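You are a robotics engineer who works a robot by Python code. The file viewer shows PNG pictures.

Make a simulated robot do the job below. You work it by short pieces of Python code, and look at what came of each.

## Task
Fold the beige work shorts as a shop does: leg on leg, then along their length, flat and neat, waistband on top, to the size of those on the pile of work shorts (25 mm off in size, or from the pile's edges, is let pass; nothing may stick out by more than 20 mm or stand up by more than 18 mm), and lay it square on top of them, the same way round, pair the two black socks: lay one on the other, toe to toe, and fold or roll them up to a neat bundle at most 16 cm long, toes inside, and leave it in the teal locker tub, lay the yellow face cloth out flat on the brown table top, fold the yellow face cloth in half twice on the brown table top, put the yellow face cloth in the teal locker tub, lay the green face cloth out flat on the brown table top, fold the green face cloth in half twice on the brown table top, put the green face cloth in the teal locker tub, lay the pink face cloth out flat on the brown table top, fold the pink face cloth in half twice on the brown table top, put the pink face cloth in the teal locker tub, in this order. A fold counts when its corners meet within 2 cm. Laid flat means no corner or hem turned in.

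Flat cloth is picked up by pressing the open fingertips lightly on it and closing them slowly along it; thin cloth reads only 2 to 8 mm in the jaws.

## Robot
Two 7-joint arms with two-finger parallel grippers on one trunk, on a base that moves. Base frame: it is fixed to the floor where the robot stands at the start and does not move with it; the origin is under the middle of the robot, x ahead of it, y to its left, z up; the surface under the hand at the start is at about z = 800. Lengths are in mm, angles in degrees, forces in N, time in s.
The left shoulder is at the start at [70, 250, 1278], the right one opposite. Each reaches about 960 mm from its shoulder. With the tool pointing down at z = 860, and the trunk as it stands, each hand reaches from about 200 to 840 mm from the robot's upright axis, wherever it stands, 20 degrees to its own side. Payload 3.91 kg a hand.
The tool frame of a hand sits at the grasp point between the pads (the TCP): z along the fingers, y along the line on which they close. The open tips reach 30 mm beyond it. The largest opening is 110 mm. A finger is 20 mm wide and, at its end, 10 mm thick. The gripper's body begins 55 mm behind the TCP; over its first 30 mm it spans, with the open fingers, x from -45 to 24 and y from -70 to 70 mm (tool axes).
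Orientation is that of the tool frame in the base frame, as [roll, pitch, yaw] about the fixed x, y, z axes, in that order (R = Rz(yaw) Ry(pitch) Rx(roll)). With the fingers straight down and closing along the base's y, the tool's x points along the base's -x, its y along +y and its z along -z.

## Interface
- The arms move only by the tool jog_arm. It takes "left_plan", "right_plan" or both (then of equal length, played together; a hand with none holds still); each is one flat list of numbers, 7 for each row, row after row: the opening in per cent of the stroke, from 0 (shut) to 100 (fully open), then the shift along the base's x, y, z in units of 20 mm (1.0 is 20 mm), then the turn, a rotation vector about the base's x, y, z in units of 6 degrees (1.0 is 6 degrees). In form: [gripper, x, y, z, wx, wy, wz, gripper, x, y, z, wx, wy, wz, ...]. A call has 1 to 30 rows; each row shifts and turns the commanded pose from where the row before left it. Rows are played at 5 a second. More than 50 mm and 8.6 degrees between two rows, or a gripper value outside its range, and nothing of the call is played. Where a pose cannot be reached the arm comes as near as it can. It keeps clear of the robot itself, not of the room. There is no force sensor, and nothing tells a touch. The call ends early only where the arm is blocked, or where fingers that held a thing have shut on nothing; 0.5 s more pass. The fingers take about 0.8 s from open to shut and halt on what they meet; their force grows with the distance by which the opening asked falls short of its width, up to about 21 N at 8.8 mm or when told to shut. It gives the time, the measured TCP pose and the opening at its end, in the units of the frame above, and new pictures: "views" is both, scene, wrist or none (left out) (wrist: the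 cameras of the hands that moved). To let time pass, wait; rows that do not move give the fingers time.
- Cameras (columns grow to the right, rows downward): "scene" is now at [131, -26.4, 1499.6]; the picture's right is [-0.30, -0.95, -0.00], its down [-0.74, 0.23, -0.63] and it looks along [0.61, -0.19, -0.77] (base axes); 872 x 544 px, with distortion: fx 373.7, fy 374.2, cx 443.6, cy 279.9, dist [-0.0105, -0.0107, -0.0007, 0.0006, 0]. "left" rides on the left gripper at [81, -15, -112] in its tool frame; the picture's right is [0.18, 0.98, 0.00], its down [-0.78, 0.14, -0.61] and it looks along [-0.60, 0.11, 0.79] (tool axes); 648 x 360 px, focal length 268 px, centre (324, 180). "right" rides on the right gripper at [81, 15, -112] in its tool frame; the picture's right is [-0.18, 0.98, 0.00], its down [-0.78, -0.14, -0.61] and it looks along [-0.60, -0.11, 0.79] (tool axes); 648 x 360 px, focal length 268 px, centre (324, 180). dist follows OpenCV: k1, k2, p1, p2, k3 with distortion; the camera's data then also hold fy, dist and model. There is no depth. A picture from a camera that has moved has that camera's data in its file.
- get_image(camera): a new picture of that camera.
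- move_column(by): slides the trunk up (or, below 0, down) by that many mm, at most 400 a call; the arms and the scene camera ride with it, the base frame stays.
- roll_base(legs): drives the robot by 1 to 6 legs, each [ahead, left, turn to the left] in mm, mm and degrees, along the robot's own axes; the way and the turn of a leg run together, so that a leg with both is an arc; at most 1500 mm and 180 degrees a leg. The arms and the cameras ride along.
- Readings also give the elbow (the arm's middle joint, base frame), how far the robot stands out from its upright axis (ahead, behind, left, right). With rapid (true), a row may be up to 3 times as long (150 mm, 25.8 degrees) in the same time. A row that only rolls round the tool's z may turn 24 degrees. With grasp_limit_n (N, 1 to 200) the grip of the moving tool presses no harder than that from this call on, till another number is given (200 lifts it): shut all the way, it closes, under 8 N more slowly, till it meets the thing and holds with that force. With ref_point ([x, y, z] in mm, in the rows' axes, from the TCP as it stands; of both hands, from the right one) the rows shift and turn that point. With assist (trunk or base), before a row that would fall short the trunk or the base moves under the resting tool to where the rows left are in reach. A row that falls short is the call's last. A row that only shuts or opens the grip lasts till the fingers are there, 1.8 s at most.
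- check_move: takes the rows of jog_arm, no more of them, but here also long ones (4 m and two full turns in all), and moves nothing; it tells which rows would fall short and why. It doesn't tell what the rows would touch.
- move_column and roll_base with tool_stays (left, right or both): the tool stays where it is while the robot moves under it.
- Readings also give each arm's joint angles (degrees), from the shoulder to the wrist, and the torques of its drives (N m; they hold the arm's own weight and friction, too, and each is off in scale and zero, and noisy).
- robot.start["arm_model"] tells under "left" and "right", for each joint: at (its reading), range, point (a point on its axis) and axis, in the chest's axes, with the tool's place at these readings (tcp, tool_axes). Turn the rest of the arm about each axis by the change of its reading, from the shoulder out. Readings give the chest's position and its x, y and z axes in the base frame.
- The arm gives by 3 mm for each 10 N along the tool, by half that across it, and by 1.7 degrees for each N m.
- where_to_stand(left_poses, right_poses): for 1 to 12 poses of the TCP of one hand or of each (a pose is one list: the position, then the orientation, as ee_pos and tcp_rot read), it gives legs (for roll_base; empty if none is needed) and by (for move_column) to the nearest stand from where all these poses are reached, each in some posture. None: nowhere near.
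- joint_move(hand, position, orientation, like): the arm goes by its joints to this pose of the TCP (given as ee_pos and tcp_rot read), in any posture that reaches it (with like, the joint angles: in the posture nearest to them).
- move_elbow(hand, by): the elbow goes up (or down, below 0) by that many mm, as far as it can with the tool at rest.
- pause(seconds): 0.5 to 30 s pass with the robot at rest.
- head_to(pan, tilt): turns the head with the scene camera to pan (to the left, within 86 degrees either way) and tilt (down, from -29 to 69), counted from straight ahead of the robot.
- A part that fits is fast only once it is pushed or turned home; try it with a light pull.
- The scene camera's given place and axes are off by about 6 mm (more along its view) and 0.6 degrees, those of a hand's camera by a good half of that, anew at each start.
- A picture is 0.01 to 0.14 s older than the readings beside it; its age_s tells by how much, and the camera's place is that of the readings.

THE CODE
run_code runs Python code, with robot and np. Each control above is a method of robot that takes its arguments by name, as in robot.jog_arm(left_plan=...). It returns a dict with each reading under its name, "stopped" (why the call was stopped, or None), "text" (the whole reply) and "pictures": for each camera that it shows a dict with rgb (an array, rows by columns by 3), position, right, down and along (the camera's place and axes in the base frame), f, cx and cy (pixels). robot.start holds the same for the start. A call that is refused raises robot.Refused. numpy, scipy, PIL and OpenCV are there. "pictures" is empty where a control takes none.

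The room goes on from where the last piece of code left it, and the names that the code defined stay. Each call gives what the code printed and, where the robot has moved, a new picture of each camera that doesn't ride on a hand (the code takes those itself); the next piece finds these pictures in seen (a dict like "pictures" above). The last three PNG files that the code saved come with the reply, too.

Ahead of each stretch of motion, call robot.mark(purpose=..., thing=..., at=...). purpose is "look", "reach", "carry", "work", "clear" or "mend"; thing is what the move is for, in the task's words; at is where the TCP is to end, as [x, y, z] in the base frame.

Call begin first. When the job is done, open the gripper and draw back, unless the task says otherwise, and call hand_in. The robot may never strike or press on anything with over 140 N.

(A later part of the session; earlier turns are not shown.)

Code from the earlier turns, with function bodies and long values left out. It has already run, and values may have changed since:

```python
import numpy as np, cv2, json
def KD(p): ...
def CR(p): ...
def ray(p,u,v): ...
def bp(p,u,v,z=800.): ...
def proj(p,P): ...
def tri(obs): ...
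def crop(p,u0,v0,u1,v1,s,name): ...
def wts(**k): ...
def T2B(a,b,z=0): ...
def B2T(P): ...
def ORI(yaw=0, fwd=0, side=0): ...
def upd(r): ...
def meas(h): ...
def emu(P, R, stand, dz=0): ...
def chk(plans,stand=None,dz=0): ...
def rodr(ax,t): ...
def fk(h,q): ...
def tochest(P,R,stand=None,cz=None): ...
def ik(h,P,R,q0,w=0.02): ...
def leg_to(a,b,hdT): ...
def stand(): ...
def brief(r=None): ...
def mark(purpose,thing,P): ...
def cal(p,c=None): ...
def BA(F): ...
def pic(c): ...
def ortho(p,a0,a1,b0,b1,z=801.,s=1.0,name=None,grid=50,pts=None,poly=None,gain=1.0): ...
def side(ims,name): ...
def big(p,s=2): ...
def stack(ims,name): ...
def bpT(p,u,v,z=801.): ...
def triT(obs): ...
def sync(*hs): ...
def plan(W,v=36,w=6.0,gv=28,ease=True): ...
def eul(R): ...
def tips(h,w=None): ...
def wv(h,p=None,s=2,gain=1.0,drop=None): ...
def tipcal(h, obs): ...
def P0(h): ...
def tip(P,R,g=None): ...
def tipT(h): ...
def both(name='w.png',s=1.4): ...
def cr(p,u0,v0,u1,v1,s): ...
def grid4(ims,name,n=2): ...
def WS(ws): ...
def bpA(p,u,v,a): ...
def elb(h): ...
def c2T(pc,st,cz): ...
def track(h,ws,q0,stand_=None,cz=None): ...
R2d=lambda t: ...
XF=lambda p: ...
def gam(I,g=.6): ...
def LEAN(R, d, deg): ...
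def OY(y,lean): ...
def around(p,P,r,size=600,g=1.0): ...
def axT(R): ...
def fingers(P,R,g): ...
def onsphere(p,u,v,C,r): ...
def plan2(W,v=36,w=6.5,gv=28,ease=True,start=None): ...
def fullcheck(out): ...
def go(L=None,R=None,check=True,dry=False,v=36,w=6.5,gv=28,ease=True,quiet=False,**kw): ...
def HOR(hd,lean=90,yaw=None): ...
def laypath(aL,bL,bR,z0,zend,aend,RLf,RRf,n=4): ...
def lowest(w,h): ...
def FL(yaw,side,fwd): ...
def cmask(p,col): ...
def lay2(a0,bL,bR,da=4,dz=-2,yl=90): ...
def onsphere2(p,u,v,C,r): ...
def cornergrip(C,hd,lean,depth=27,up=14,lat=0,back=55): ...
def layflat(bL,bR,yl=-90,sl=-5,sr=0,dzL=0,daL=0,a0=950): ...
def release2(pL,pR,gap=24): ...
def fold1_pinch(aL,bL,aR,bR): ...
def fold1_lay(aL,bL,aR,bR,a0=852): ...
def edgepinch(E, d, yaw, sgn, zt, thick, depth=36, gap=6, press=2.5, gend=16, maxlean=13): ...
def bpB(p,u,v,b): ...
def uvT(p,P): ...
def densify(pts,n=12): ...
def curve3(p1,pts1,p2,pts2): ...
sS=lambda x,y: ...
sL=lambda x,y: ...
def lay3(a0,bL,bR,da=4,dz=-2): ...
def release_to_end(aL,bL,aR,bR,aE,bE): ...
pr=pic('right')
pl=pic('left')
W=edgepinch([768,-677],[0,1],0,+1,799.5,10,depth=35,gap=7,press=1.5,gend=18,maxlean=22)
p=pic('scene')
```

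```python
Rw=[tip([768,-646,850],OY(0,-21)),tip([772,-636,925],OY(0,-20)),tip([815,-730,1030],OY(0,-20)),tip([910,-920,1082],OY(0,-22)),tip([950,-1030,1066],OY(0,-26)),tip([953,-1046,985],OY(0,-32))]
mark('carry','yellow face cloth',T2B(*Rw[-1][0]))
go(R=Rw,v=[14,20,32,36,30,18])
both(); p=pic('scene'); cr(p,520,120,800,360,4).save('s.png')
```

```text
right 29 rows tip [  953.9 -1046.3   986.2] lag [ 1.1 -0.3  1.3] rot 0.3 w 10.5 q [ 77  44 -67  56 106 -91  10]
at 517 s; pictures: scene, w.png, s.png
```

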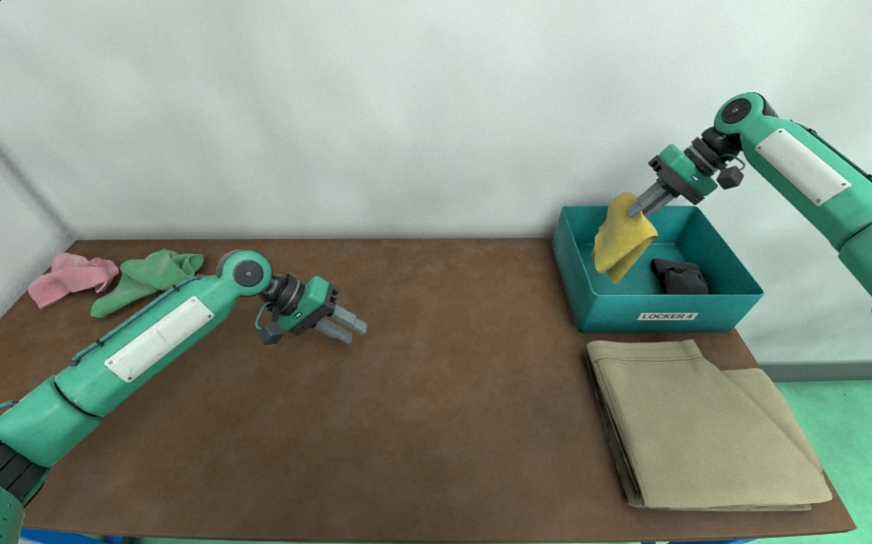

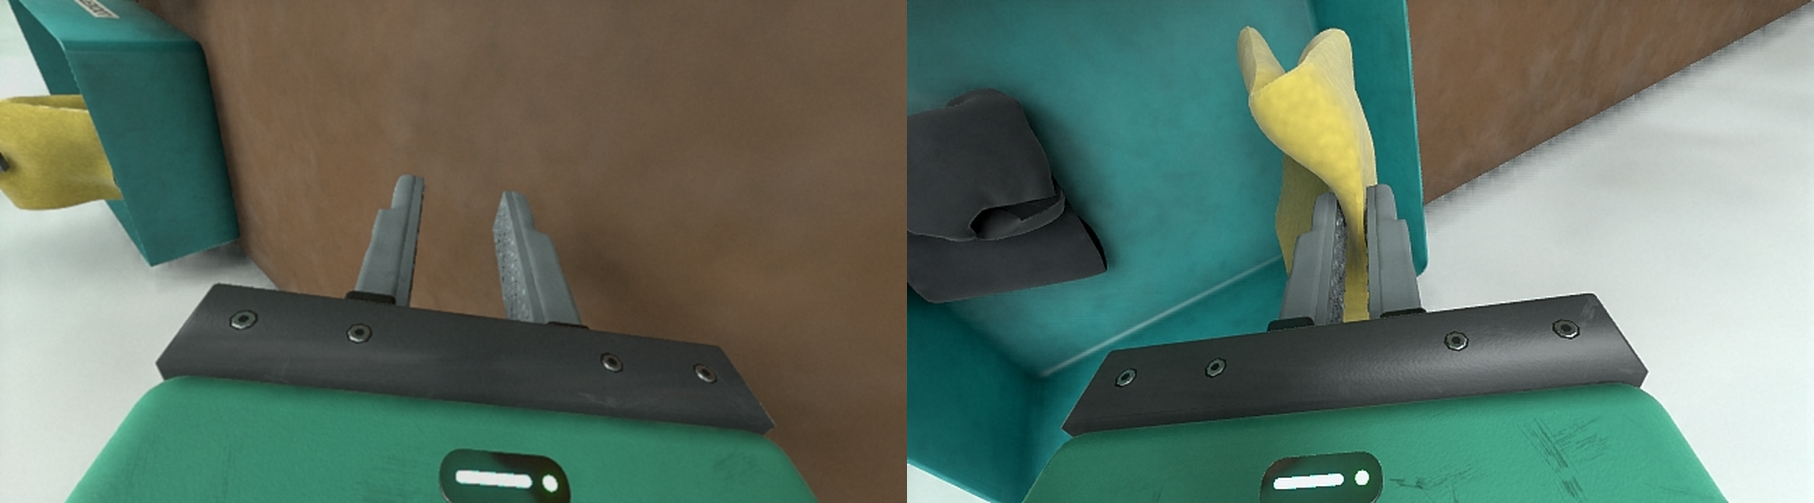

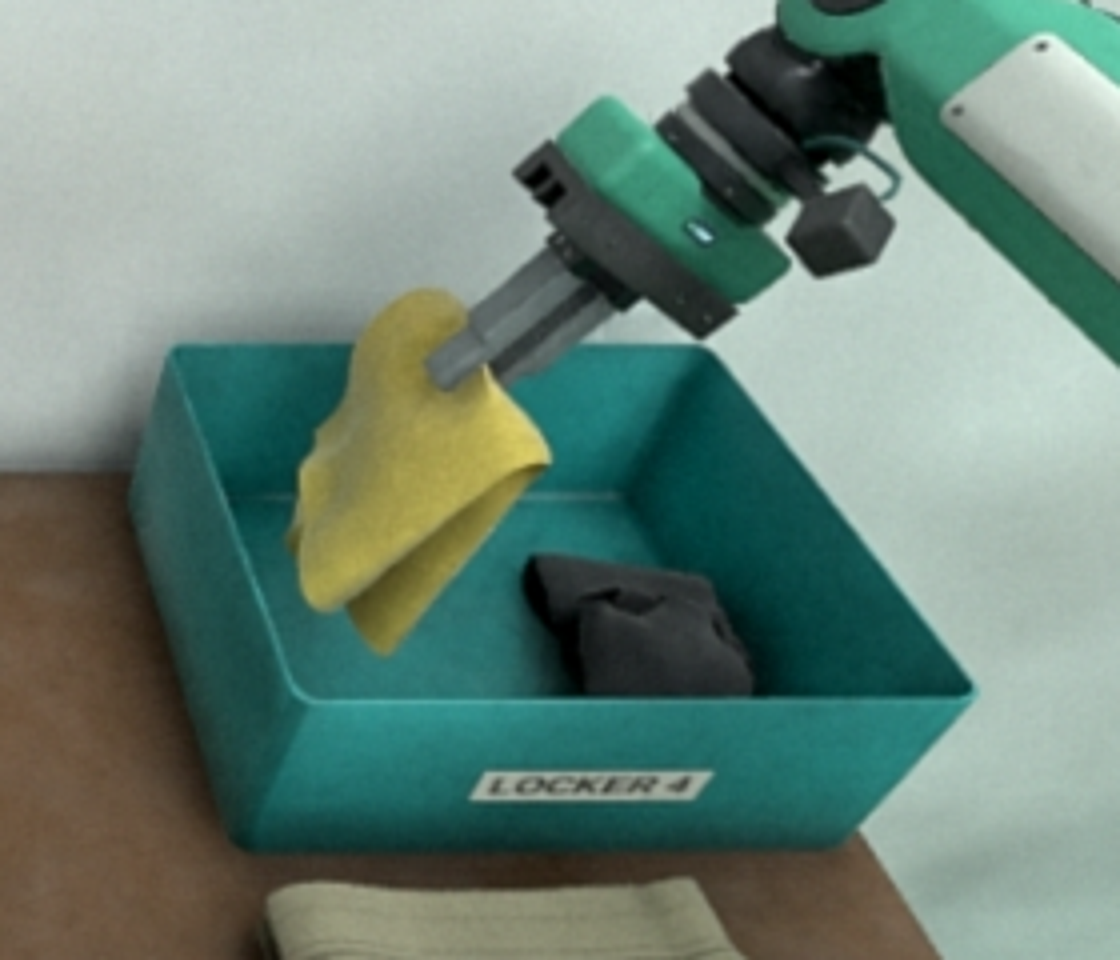

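```python
pr=pic('right'); pl=pic('left')
print('Bnear',triT([(p,616.25,283),(pr,242.9,20)]),'Tnear',triT([(p,600.5,272),(pr,305.7,21.4)]),'spine near',triT([(p,520+548/4,120+460/4),(pr,(1251-907)/1.4,97/1.4)]))
side([cr(pr,200,0,420,240,4.2),cr(pl,0,40,140,180,6)],'w.png')
for u,v in [(1107,268),(1060,195),(1020,110),(1045,375),(1275,262),(1315,30)]: print((u,v),bpT(pr,(u-907)/1.4,v/1.4,805),bpT(pr,(u-907)/1.4,v/1.4,835))
```

```text
Bnear (array([  888.7, -1034.6,   873. ]), array([1.8, 1.8])) Tnear (array([ 897.1, -995.4,  898.6]), array([0.3, 0.3])) spine near (array([  898.7, -1074.5,   990.2]), array([1.8, 1.8]))
(1107, 268) [ 1018.6 -1181.5   805. ] [ 1004.3 -1174.2   835. ]
(1060, 195) [  956.  -1176.8   805. ] [  947.8 -1170.    835. ]
(1020, 110) [  902.2 -1166.2   805. ] [  899.2 -1160.4   835. ]
(1045, 375) [ 1082.2 -1264.1   805. ] [ 1061.8 -1248.8   835. ]
(1275, 262) [ 1083.5 -1061.5   805. ] [ 1063.  -1065.8   835. ]
(1315, 30) [ 904.7 -964.2  805. ] [ 901.5 -978.   835. ]
at 517 s; pictures: w.png
```

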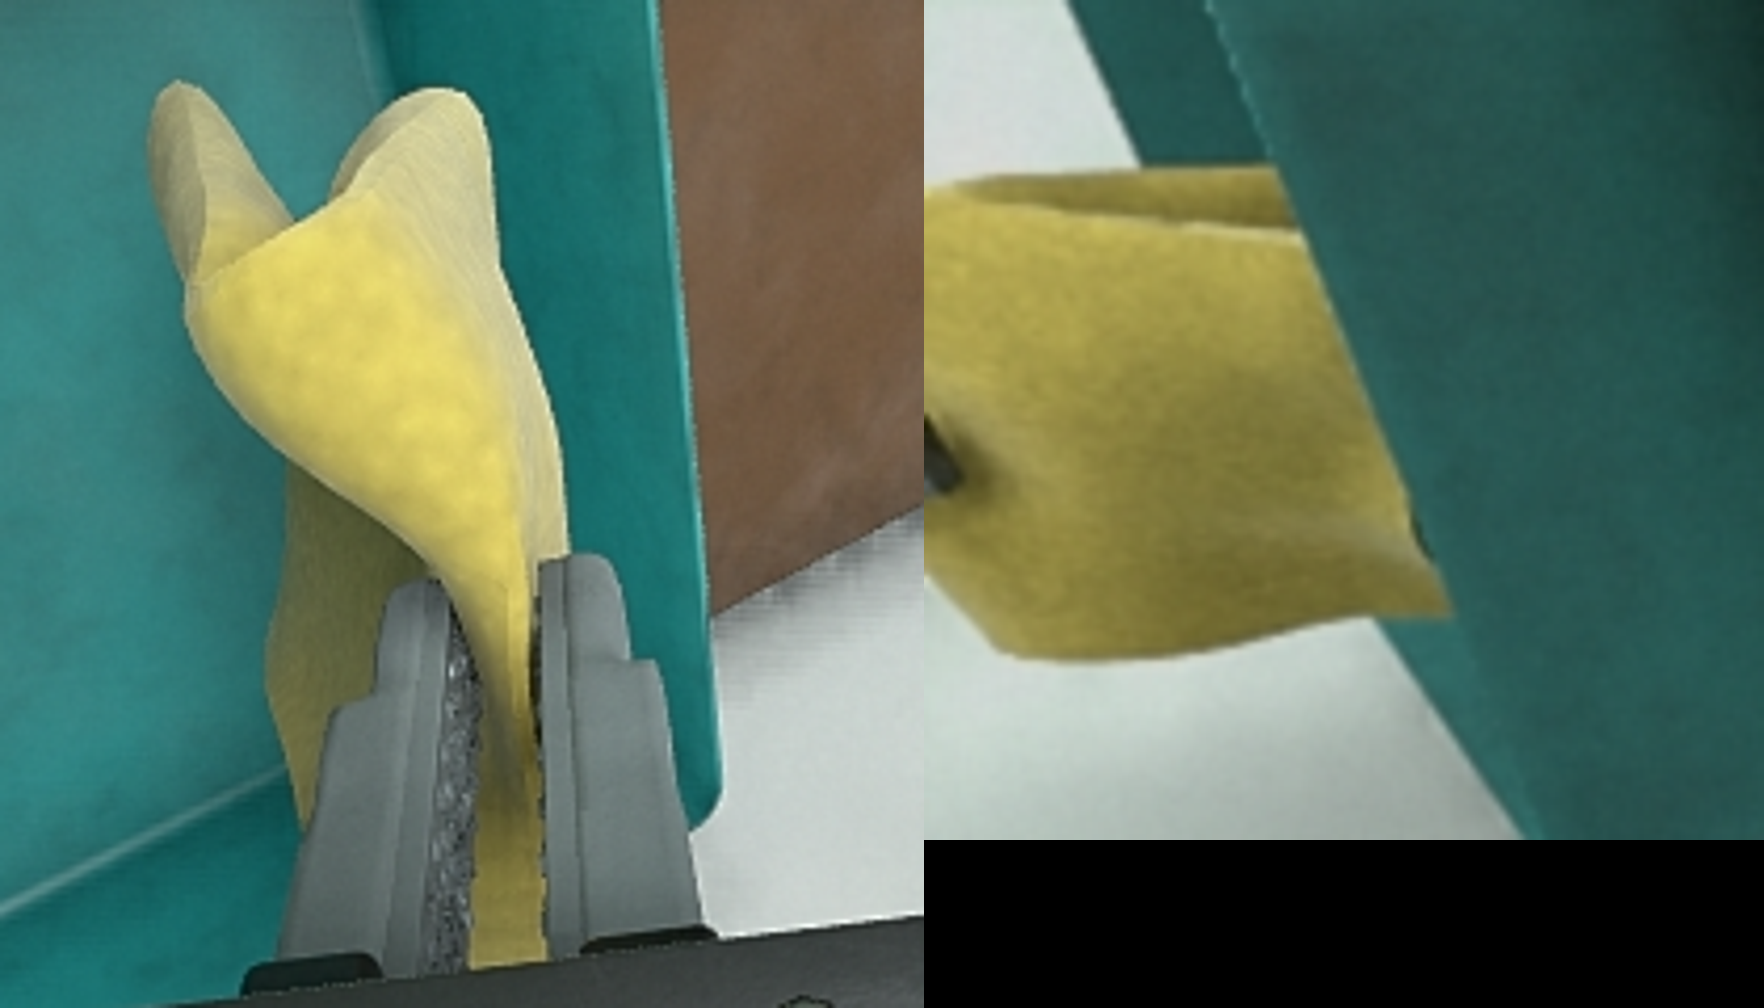

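```python
Rw=[tip([953,b,z],OY(0,-l)) for b,z,l in [(-1030,935,32),(-1032,914,33),(-1055,903,37),(-1087,884,37),(-1109,855,32),(-1119,827,26),(-1121,811,22)]]
print([lowest(w_,'right') for w_ in Rw[-3:]])
mark('carry','yellow face cloth',T2B(*Rw[-1][0]))
go(R=Rw,v=[18,12,14,16,16,14,9])
both(); p=pic('scene'); cr(p,520,120,800,360,4).save('s.png')
```

```text
[{'body': np.float64(894.2), 'tip': np.float64(848.6), 'cam': np.float64(965.8)}, {'body': np.float64(876.2), 'tip': np.float64(821.7), 'cam': np.float64(945.3)}, {'body': np.float64(866.6), 'tip': np.float64(806.5), 'cam': np.float64(933.5)}]
right 18 rows tip [  953.4 -1121.4   814.6] lag [ 0.5 -0.4  3.6] rot 0.2 w 10.9 q [ 68  40 -71  41  98 -82  -5]
at 521 s; pictures: scene, w.png, s.png
```

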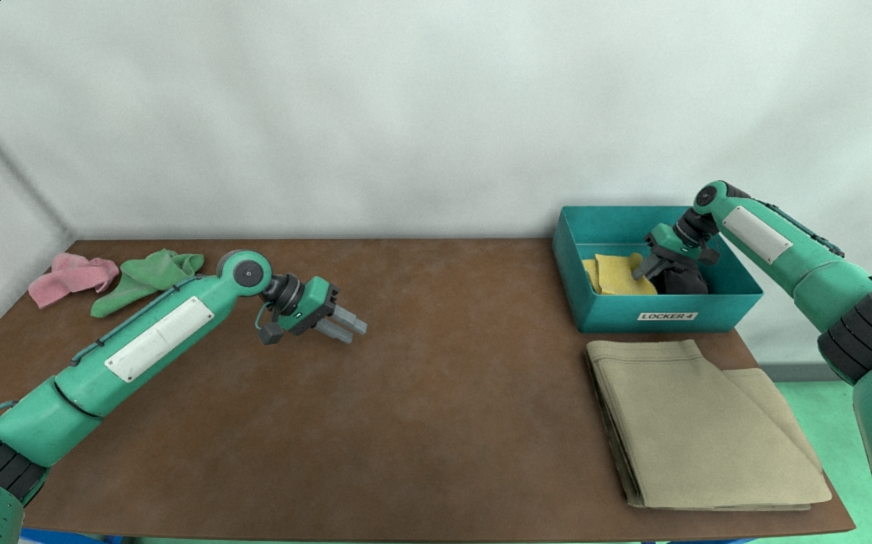

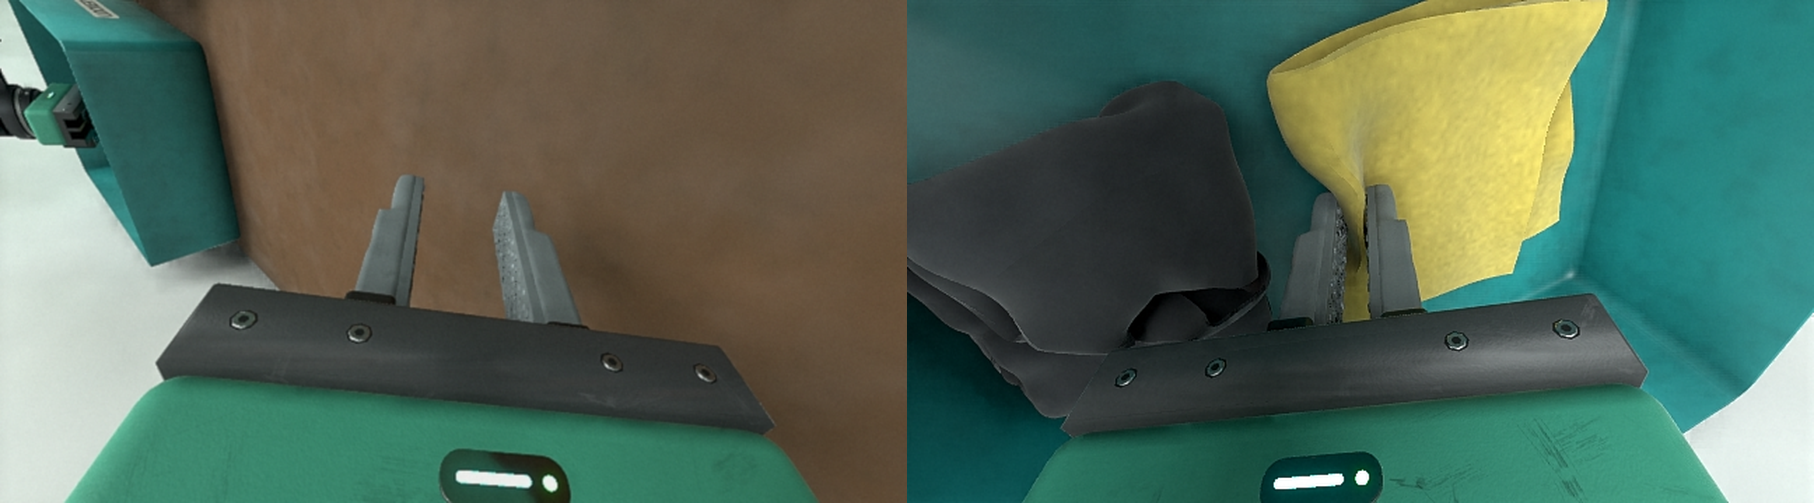

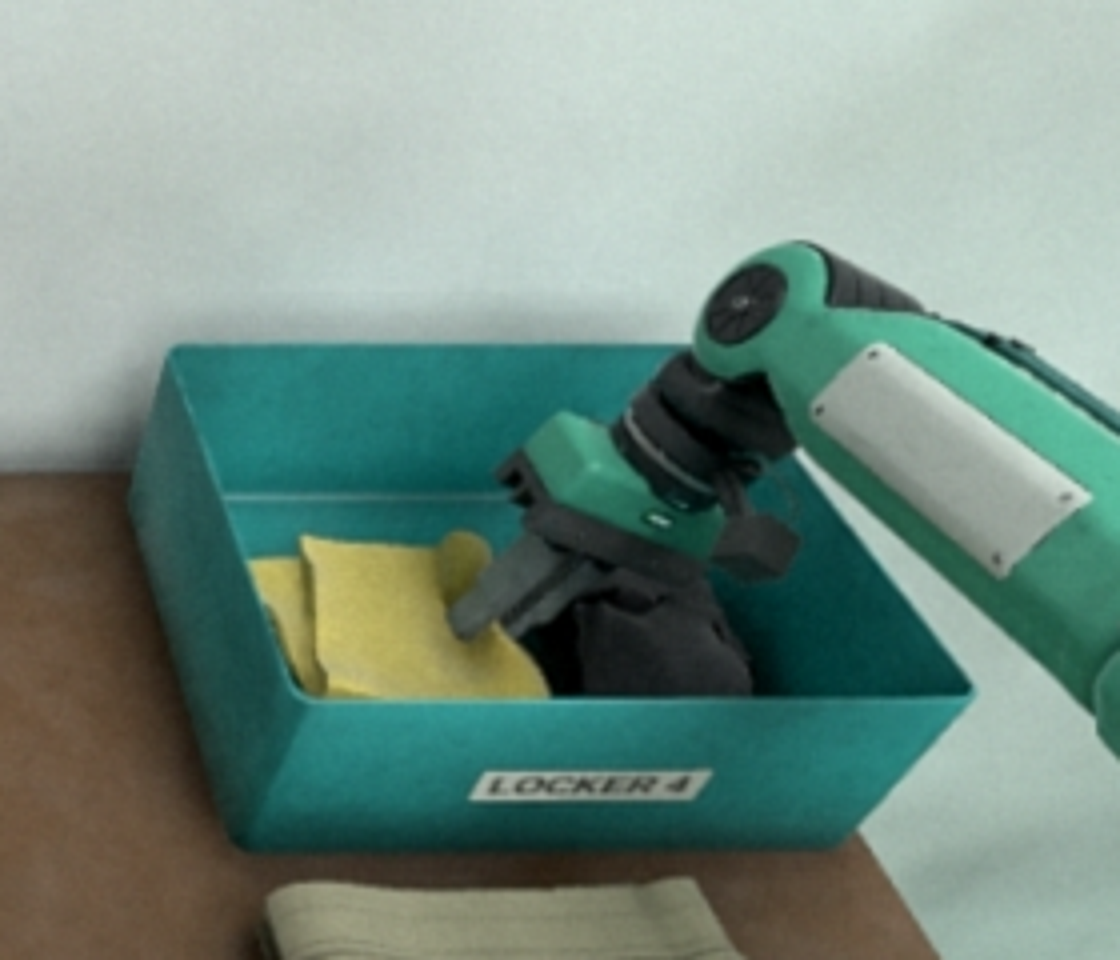

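```python
pr=pic('right')
side([cr(pr,380,0,540,230,5),cr(p,575,240,660,300,10)],'w.png')
print('T1',triT([(pr,(1512-907)/1.4,273/1.4),(p,520+300/4,120+536/4)]))
for z in (808,815,822): print(z,'T1',bpT(pr,(1512-907)/1.4,273/1.4,z),'T2',bpT(pr,(1559-907)/1.4,223/1.4,z),'Tnear',bpT(pr,(1605-907)/1.4,3/1.4,z))
```

```text
T1 (array([ 1026.5, -1042.5,   824.9]), array([3.4, 3.4]))
808 T1 [ 1041.3 -1029.5   808. ] T2 [1016.7 -996.5  808. ] Tnear [ 903.3 -990.5  808. ]
815 T1 [ 1033.  -1035.8   815. ] T2 [ 1009.6 -1004.5   815. ] Tnear [ 901.7 -998.7  815. ]
822 T1 [ 1024.6 -1042.1   822. ] T2 [ 1002.4 -1012.4   822. ] Tnear [  900.1 -1006.9   822. ]
at 521 s; pictures: w.png
```

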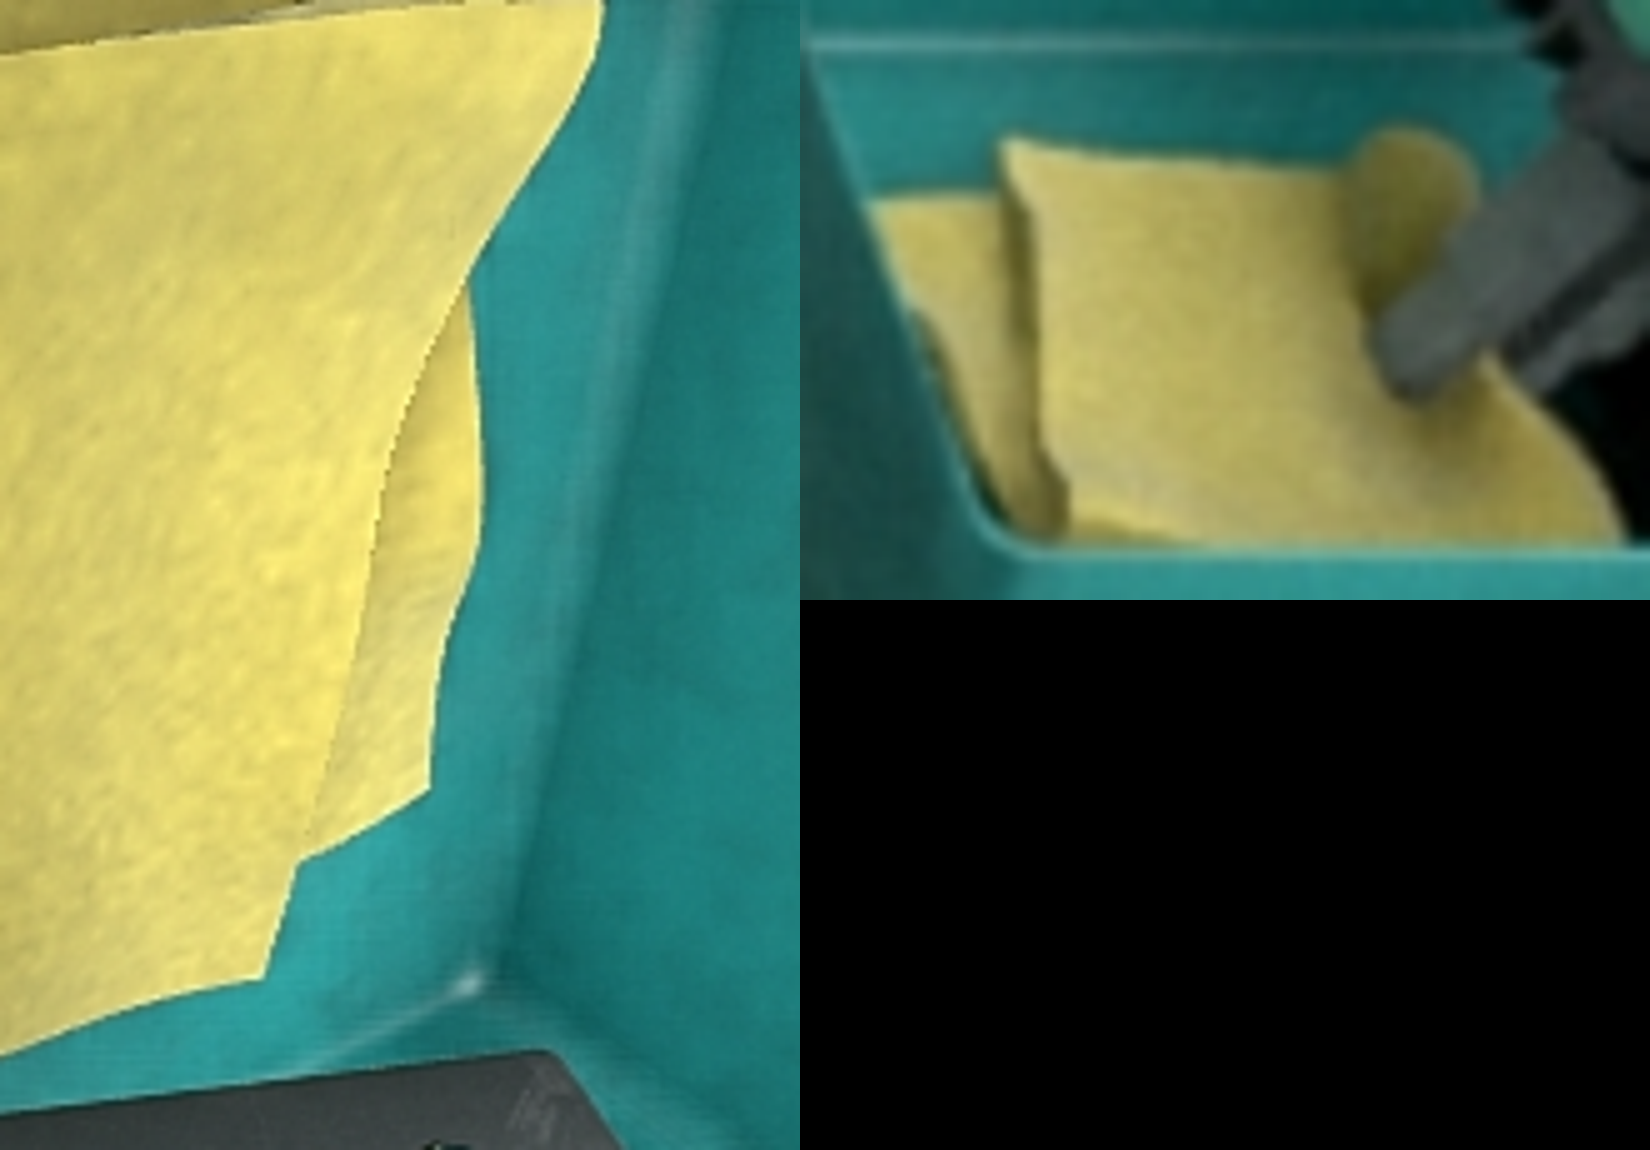

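```python
Rw=[tip([953,-1122,816],OY(0,-21),28),tip([953,-1133,850],OY(0,-17),30),tip([968,-1110,895],OY(0,-10),34)]
mark('clear','yellow face cloth',T2B(*Rw[-1][0]))
go(R=Rw,v=[6,14,22],gv=7)
pr=pic('right'); p=pic('scene')
side([big(pr,1.7),cr(p,565,225,675,305,8)],'w.png')
```

```text
right 11 rows tip [  968.9 -1110.3   896.7] lag [ 0.9 -0.2  1.8] rot 0.2 w 34.3 q [ 77  42 -77  51  89 -86   8]
at 524 s; pictures: scene, w.png
```

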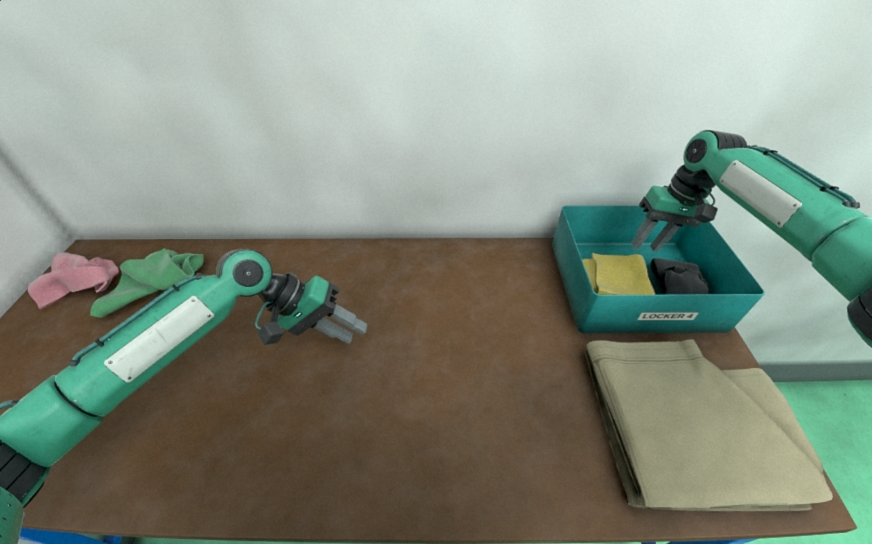

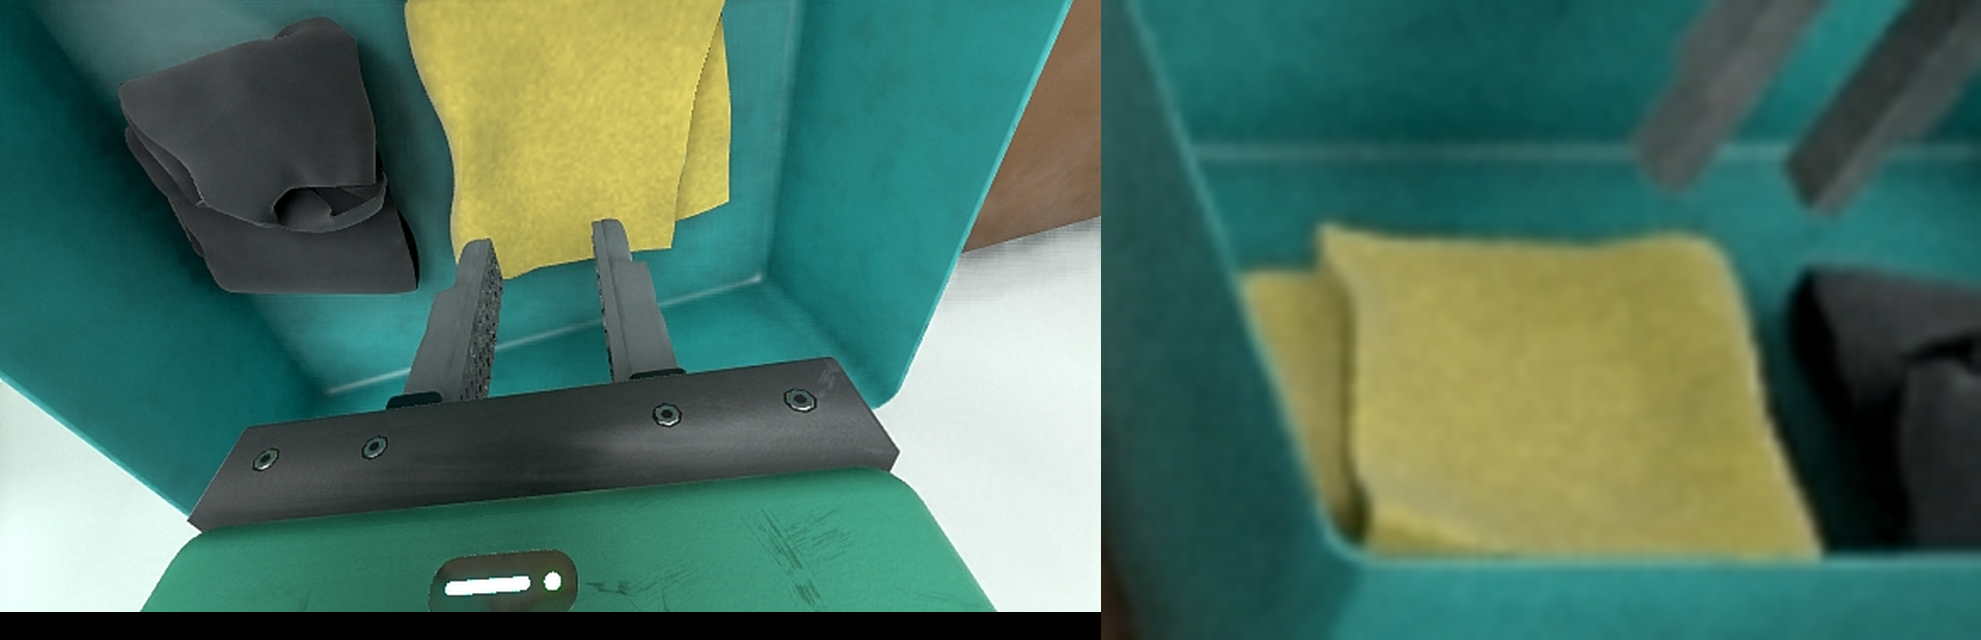

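```python
print('T1',triT([(pr,671/1.7,247/1.7),(p,565+(1322-1101)/8,225+224/8)]))
for z in (808,815,822,828): print(z,'T1',bpT(pr,671/1.7,247/1.7,z),'T2',bpT(pr,728/1.7,202/1.7,z))
side([ortho(pr,870,1090,-1180,-960,z=818,s=4,grid=20),ortho(p,870,1090,-1180,-960,z=818,s=4,grid=20)],'o.png')
cr(pr,340,0,460,180,6).save('c.png')
```

```text
T1 (array([ 1027.9, -1037. ,   827.3]), array([2.7, 2.7]))
808 T1 [ 1037.5 -1031.3   808. ] T2 [1016.9 -996.3  808. ]
815 T1 [ 1032.9 -1033.9   815. ] T2 [1012.9 -999.9  815. ]
822 T1 [ 1028.3 -1036.6   822. ] T2 [ 1008.9 -1003.6   822. ]
828 T1 [ 1024.3 -1038.8   828. ] T2 [ 1005.5 -1006.8   828. ]
at 524 s; pictures: o.png, c.png
```

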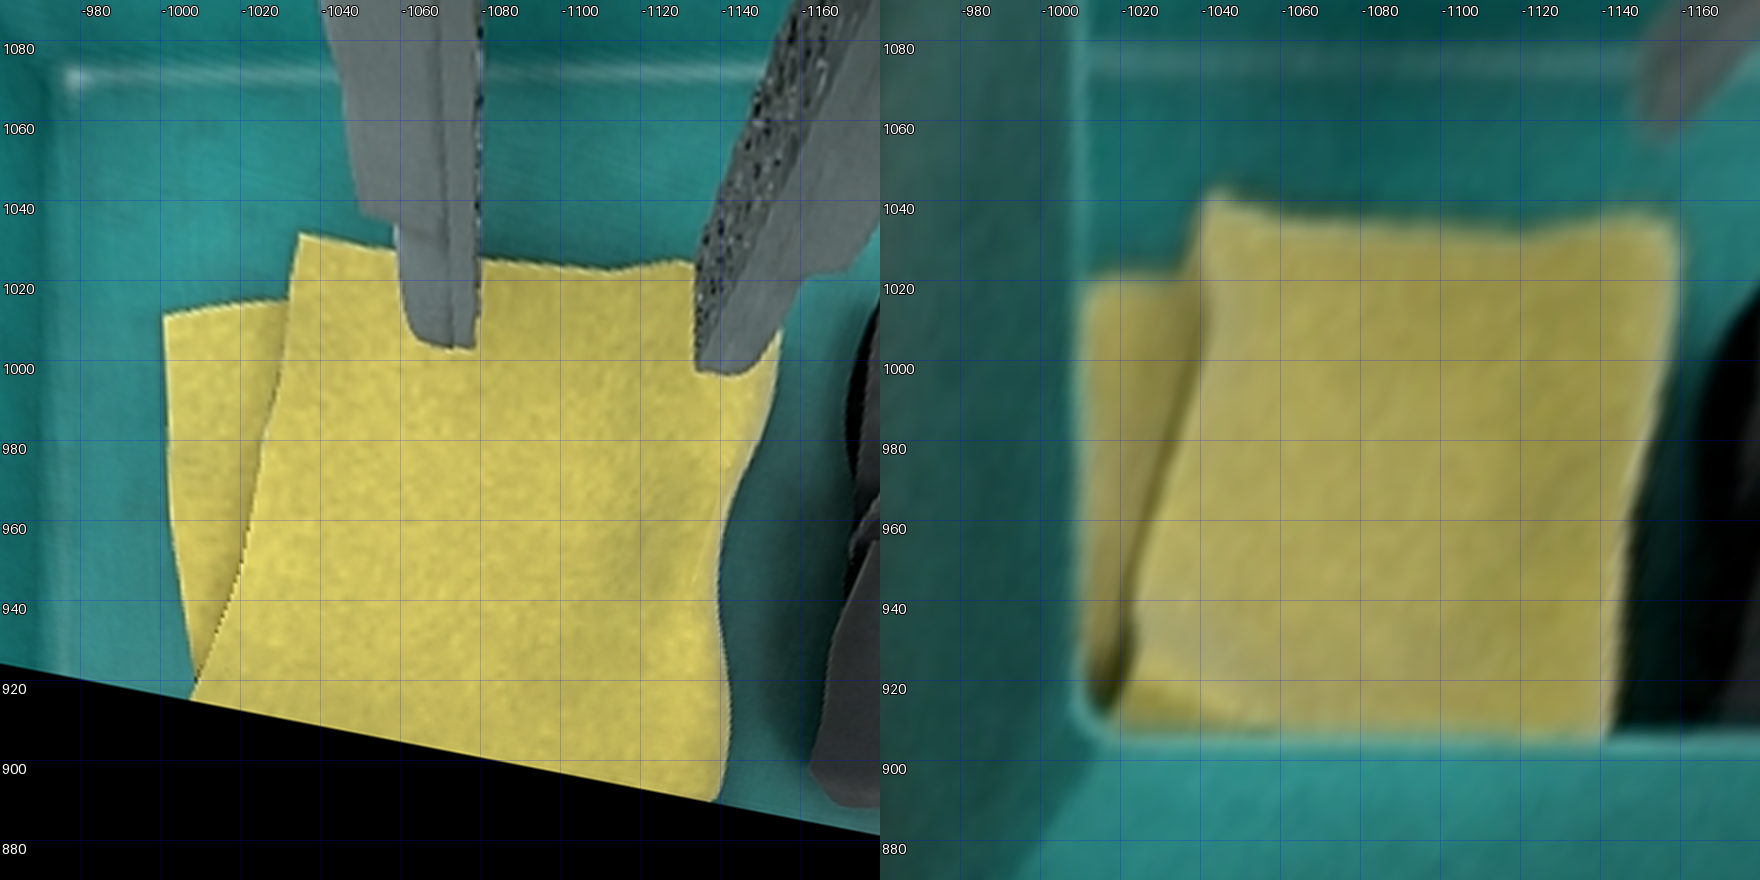

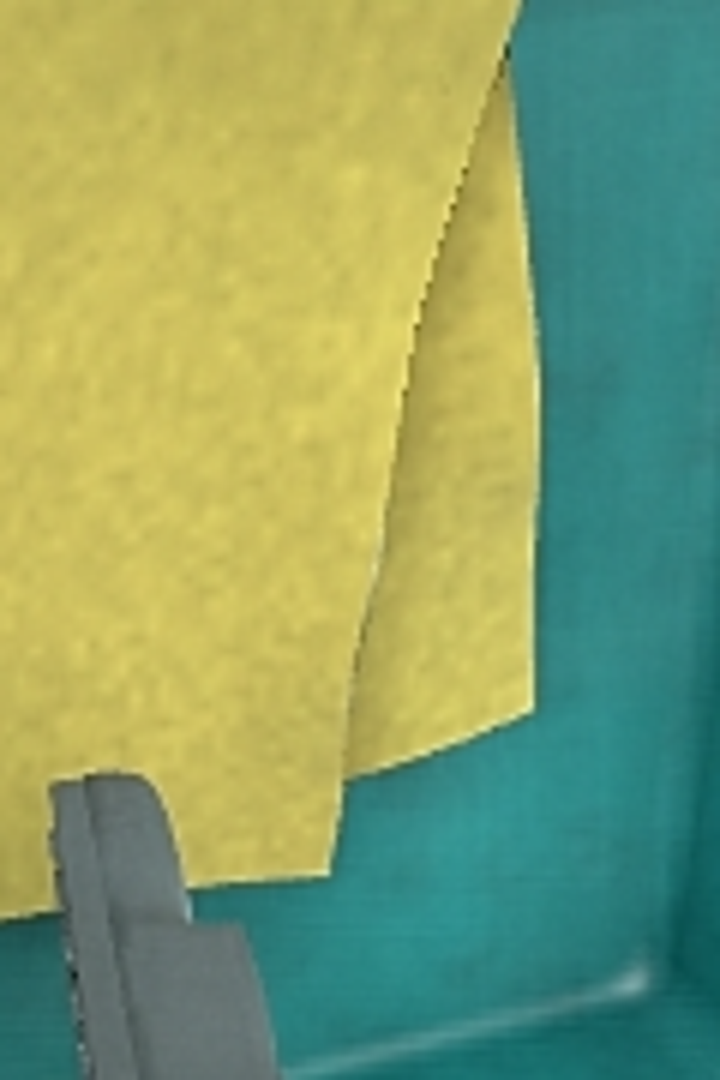

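```python
pr0=pr
Rw=[tip([1012,-1046,852],OY(0,0),34)]
go(R=Rw+[tip([1014,-1046,818],OY(0,0),34),tip([1004,-1026,828],OY(0,-12),0)],dry=True)
mark('mend','yellow face cloth',T2B(*Rw[-1][0]))
go(R=Rw,v=22)
pr=pic('right'); p=pic('scene')
side([big(pr,2),cr(p,545,165,700,305,4.5)],'w.png')
```

```text
8 rows; CHECK: every row is in reach
right 6 rows tip [ 1012.7 -1046.5   853.9] lag [ 0.8 -0.6  1.9] rot 0.4 w 34.3 q [ 77  28 -81  40  81 -83  12]
at 525 s; pictures: scene, w.png
```

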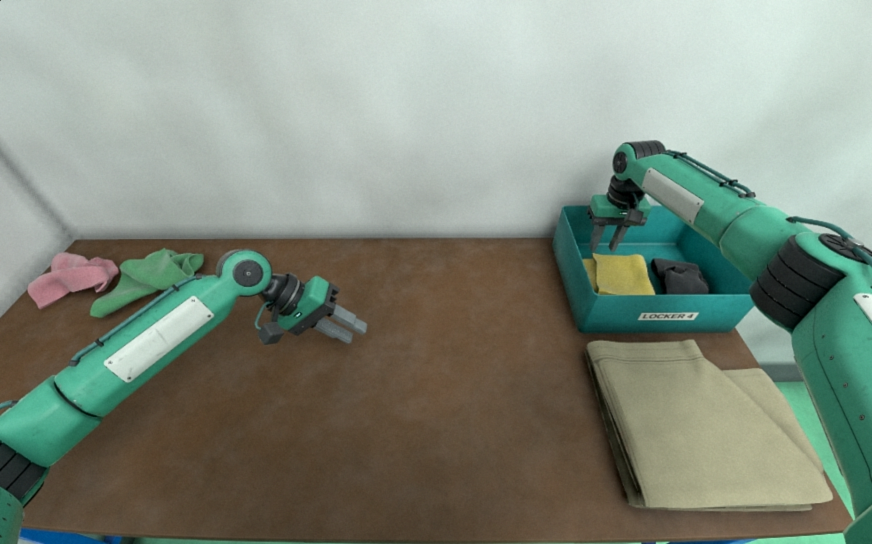

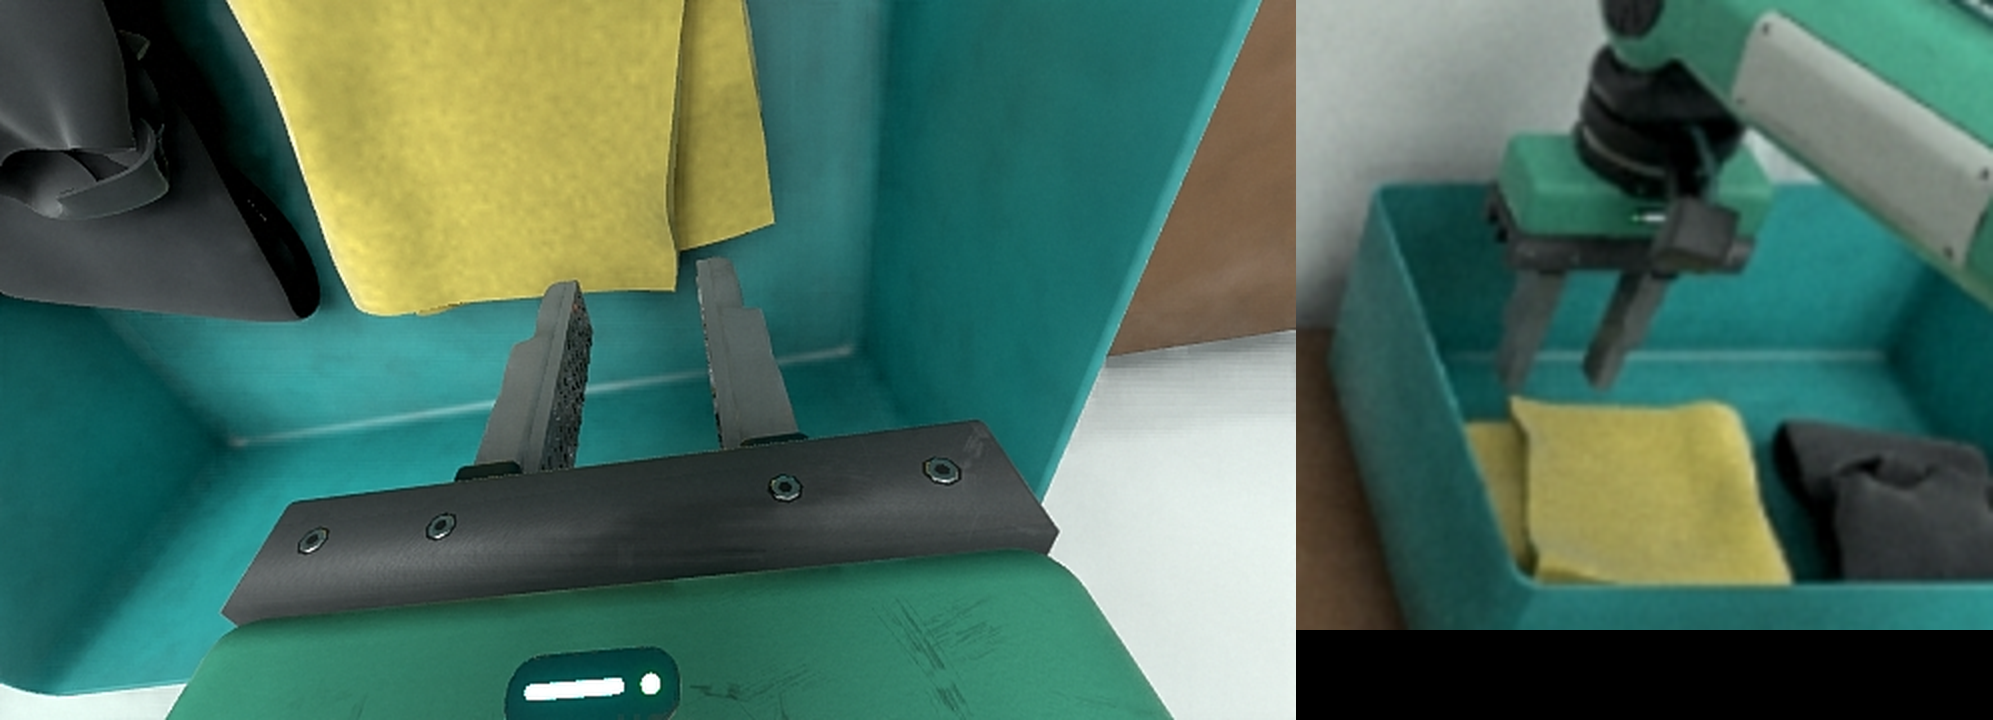

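```python
print('T1',triT([(pr0,671/1.7,247/1.7),(pr,673/2,291/2)]),'T2',triT([(pr0,728/1.7,202/1.7),(pr,773/2,222/2)]))
print('floor corner',triT([(pr0,758/1.7,278/1.7),(pr,848/2,351/2)]),triT([(pr0,333/1.7,390/1.7),(pr,238/2,442/2)]))
cr(pr,290,0,410,170,6).save('c.png')
```

```text
T1 (array([ 1026. , -1038.5,   827.1]), array([0.9, 0.9])) T2 (array([ 1012.6, -1000.3,   815.7]), array([0.1, 0.1]))
floor corner (array([1085.8, -967.5,  801. ]), array([1.2, 1.2])) (array([ 1079.6, -1260.4,   810.6]), array([0.9, 0.9]))
at 525 s; pictures: c.png
```

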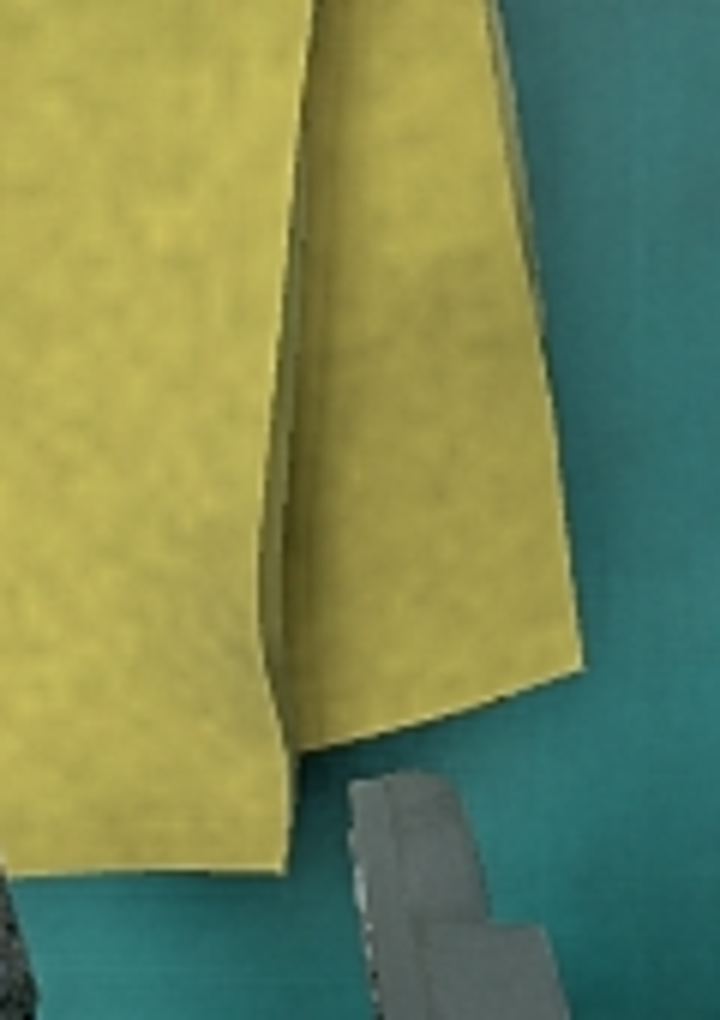

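```python
V=OY(0,0)
mark('mend','yellow face cloth',T2B(1011,-1056,849))
go(R=[tip([1011,-1045.5,832],V,34),tip([1011,-1045.5,819],V,34)],v=[14,7])
pr1=pic('right')
go(R=[tip([1011,-1050.5,819],V,24),tip([1011,-1055.5,819],V,14),(None,None,0)],v=6,gv=5,ease=False)
pr=pic('right'); p=pic('scene')
side([cr(pr1,220,0,440,230,3.2),cr(pr,220,0,440,230,3.2),cr(p,555,185,675,305,4.5)],'w.png')
```

```text
right 5 rows tip [ 1012.1 -1046.    820.6] lag [ 1.3 -0.3  1.6] rot 0.4 w 33.9 q [ 75  26 -81  37  80 -81  10]
right 5 rows tip [ 1011.4 -1056.2   820.7] lag [ 0.5 -0.7  1.7] rot 0.2 w 4.7 q [ 75  27 -83  36  82 -80   9]
at 534 s; pictures: scene, w.png
```

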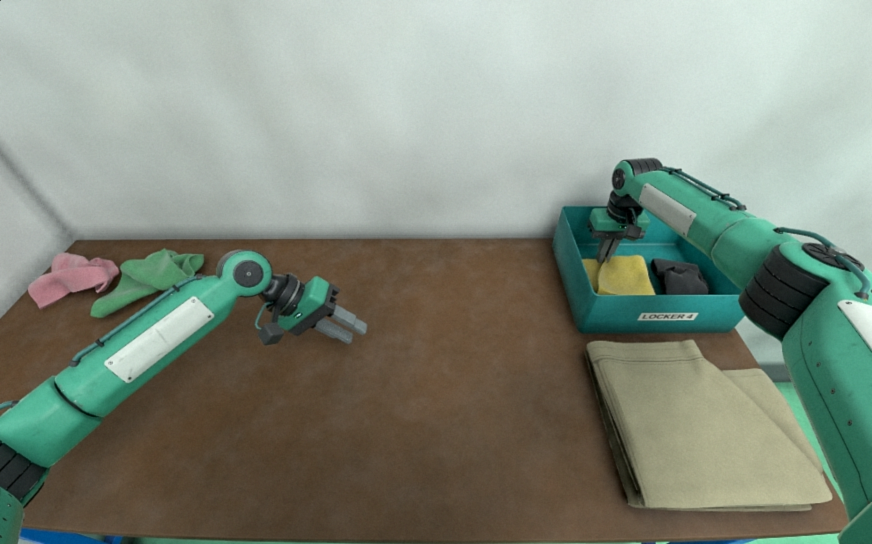

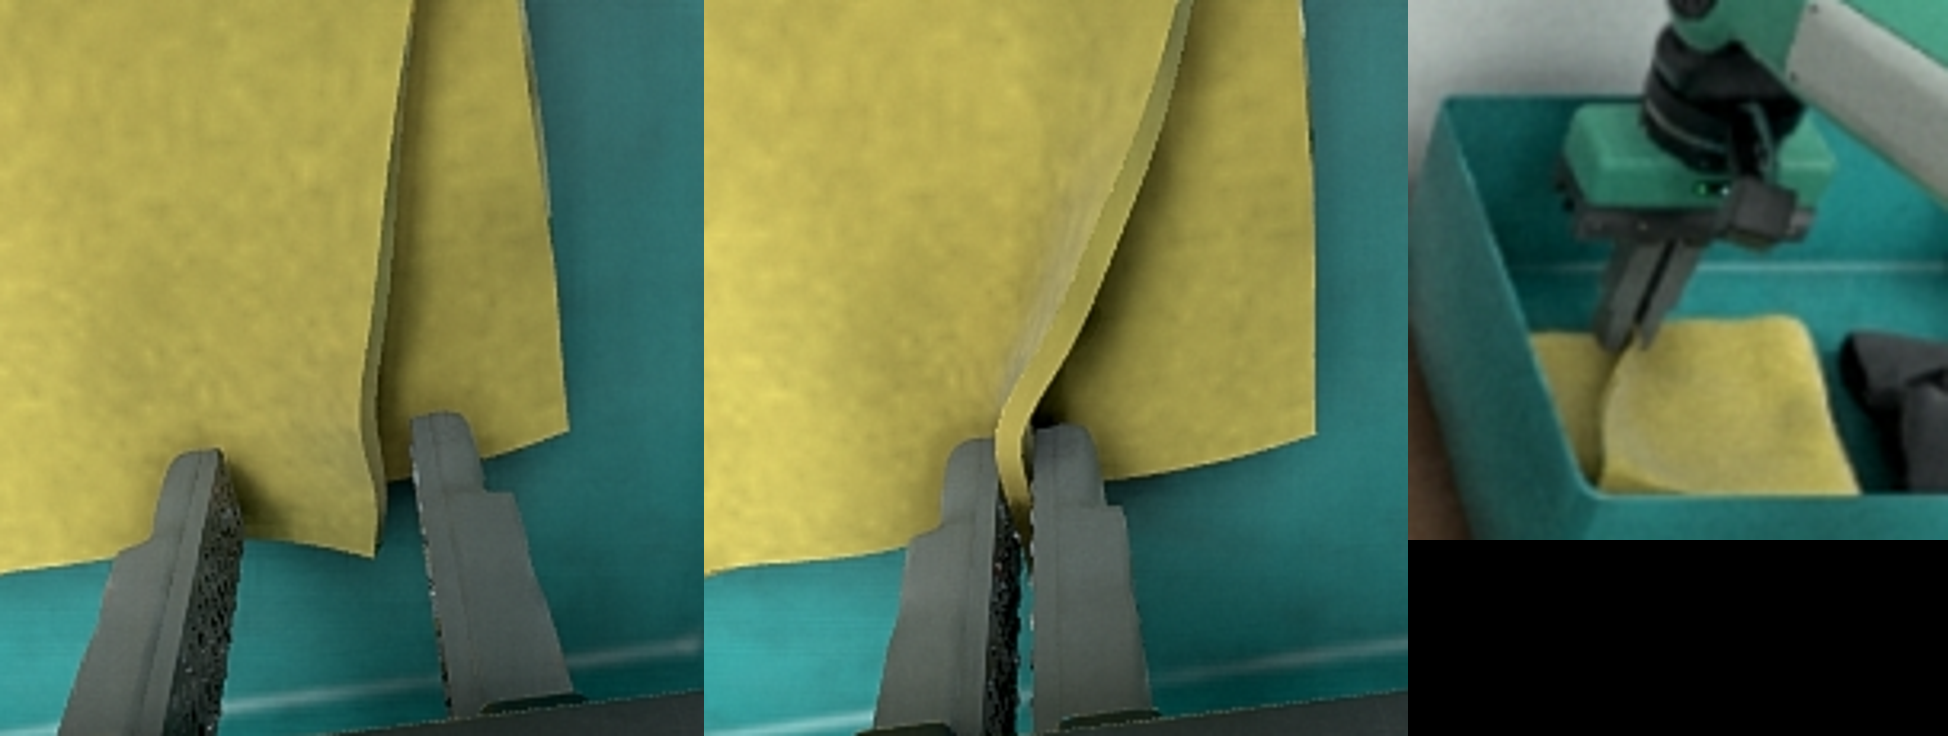

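```python
print('T2 before',bpT(pr,220+(1315-704)/3.2,435/3.2,815.7))
go(R=[tip([1008,-1048,826],OY(0,-2)),tip([1001,-1032,826],OY(0,-5))],v=7)
pr=pic('right'); p=pic('scene')
side([big(pr,2),cr(p,555,185,675,305,5.5)],'w.png')
```

```text
T2 before [ 1015.  -1001.9   815.7]
right 5 rows tip [ 1001.6 -1033.    827.8] lag [ 0.7 -0.9  1.8] rot 0.3 w 4.3 q [ 74  29 -80  42  84 -80  12]
at 535 s; pictures: scene, w.png
```

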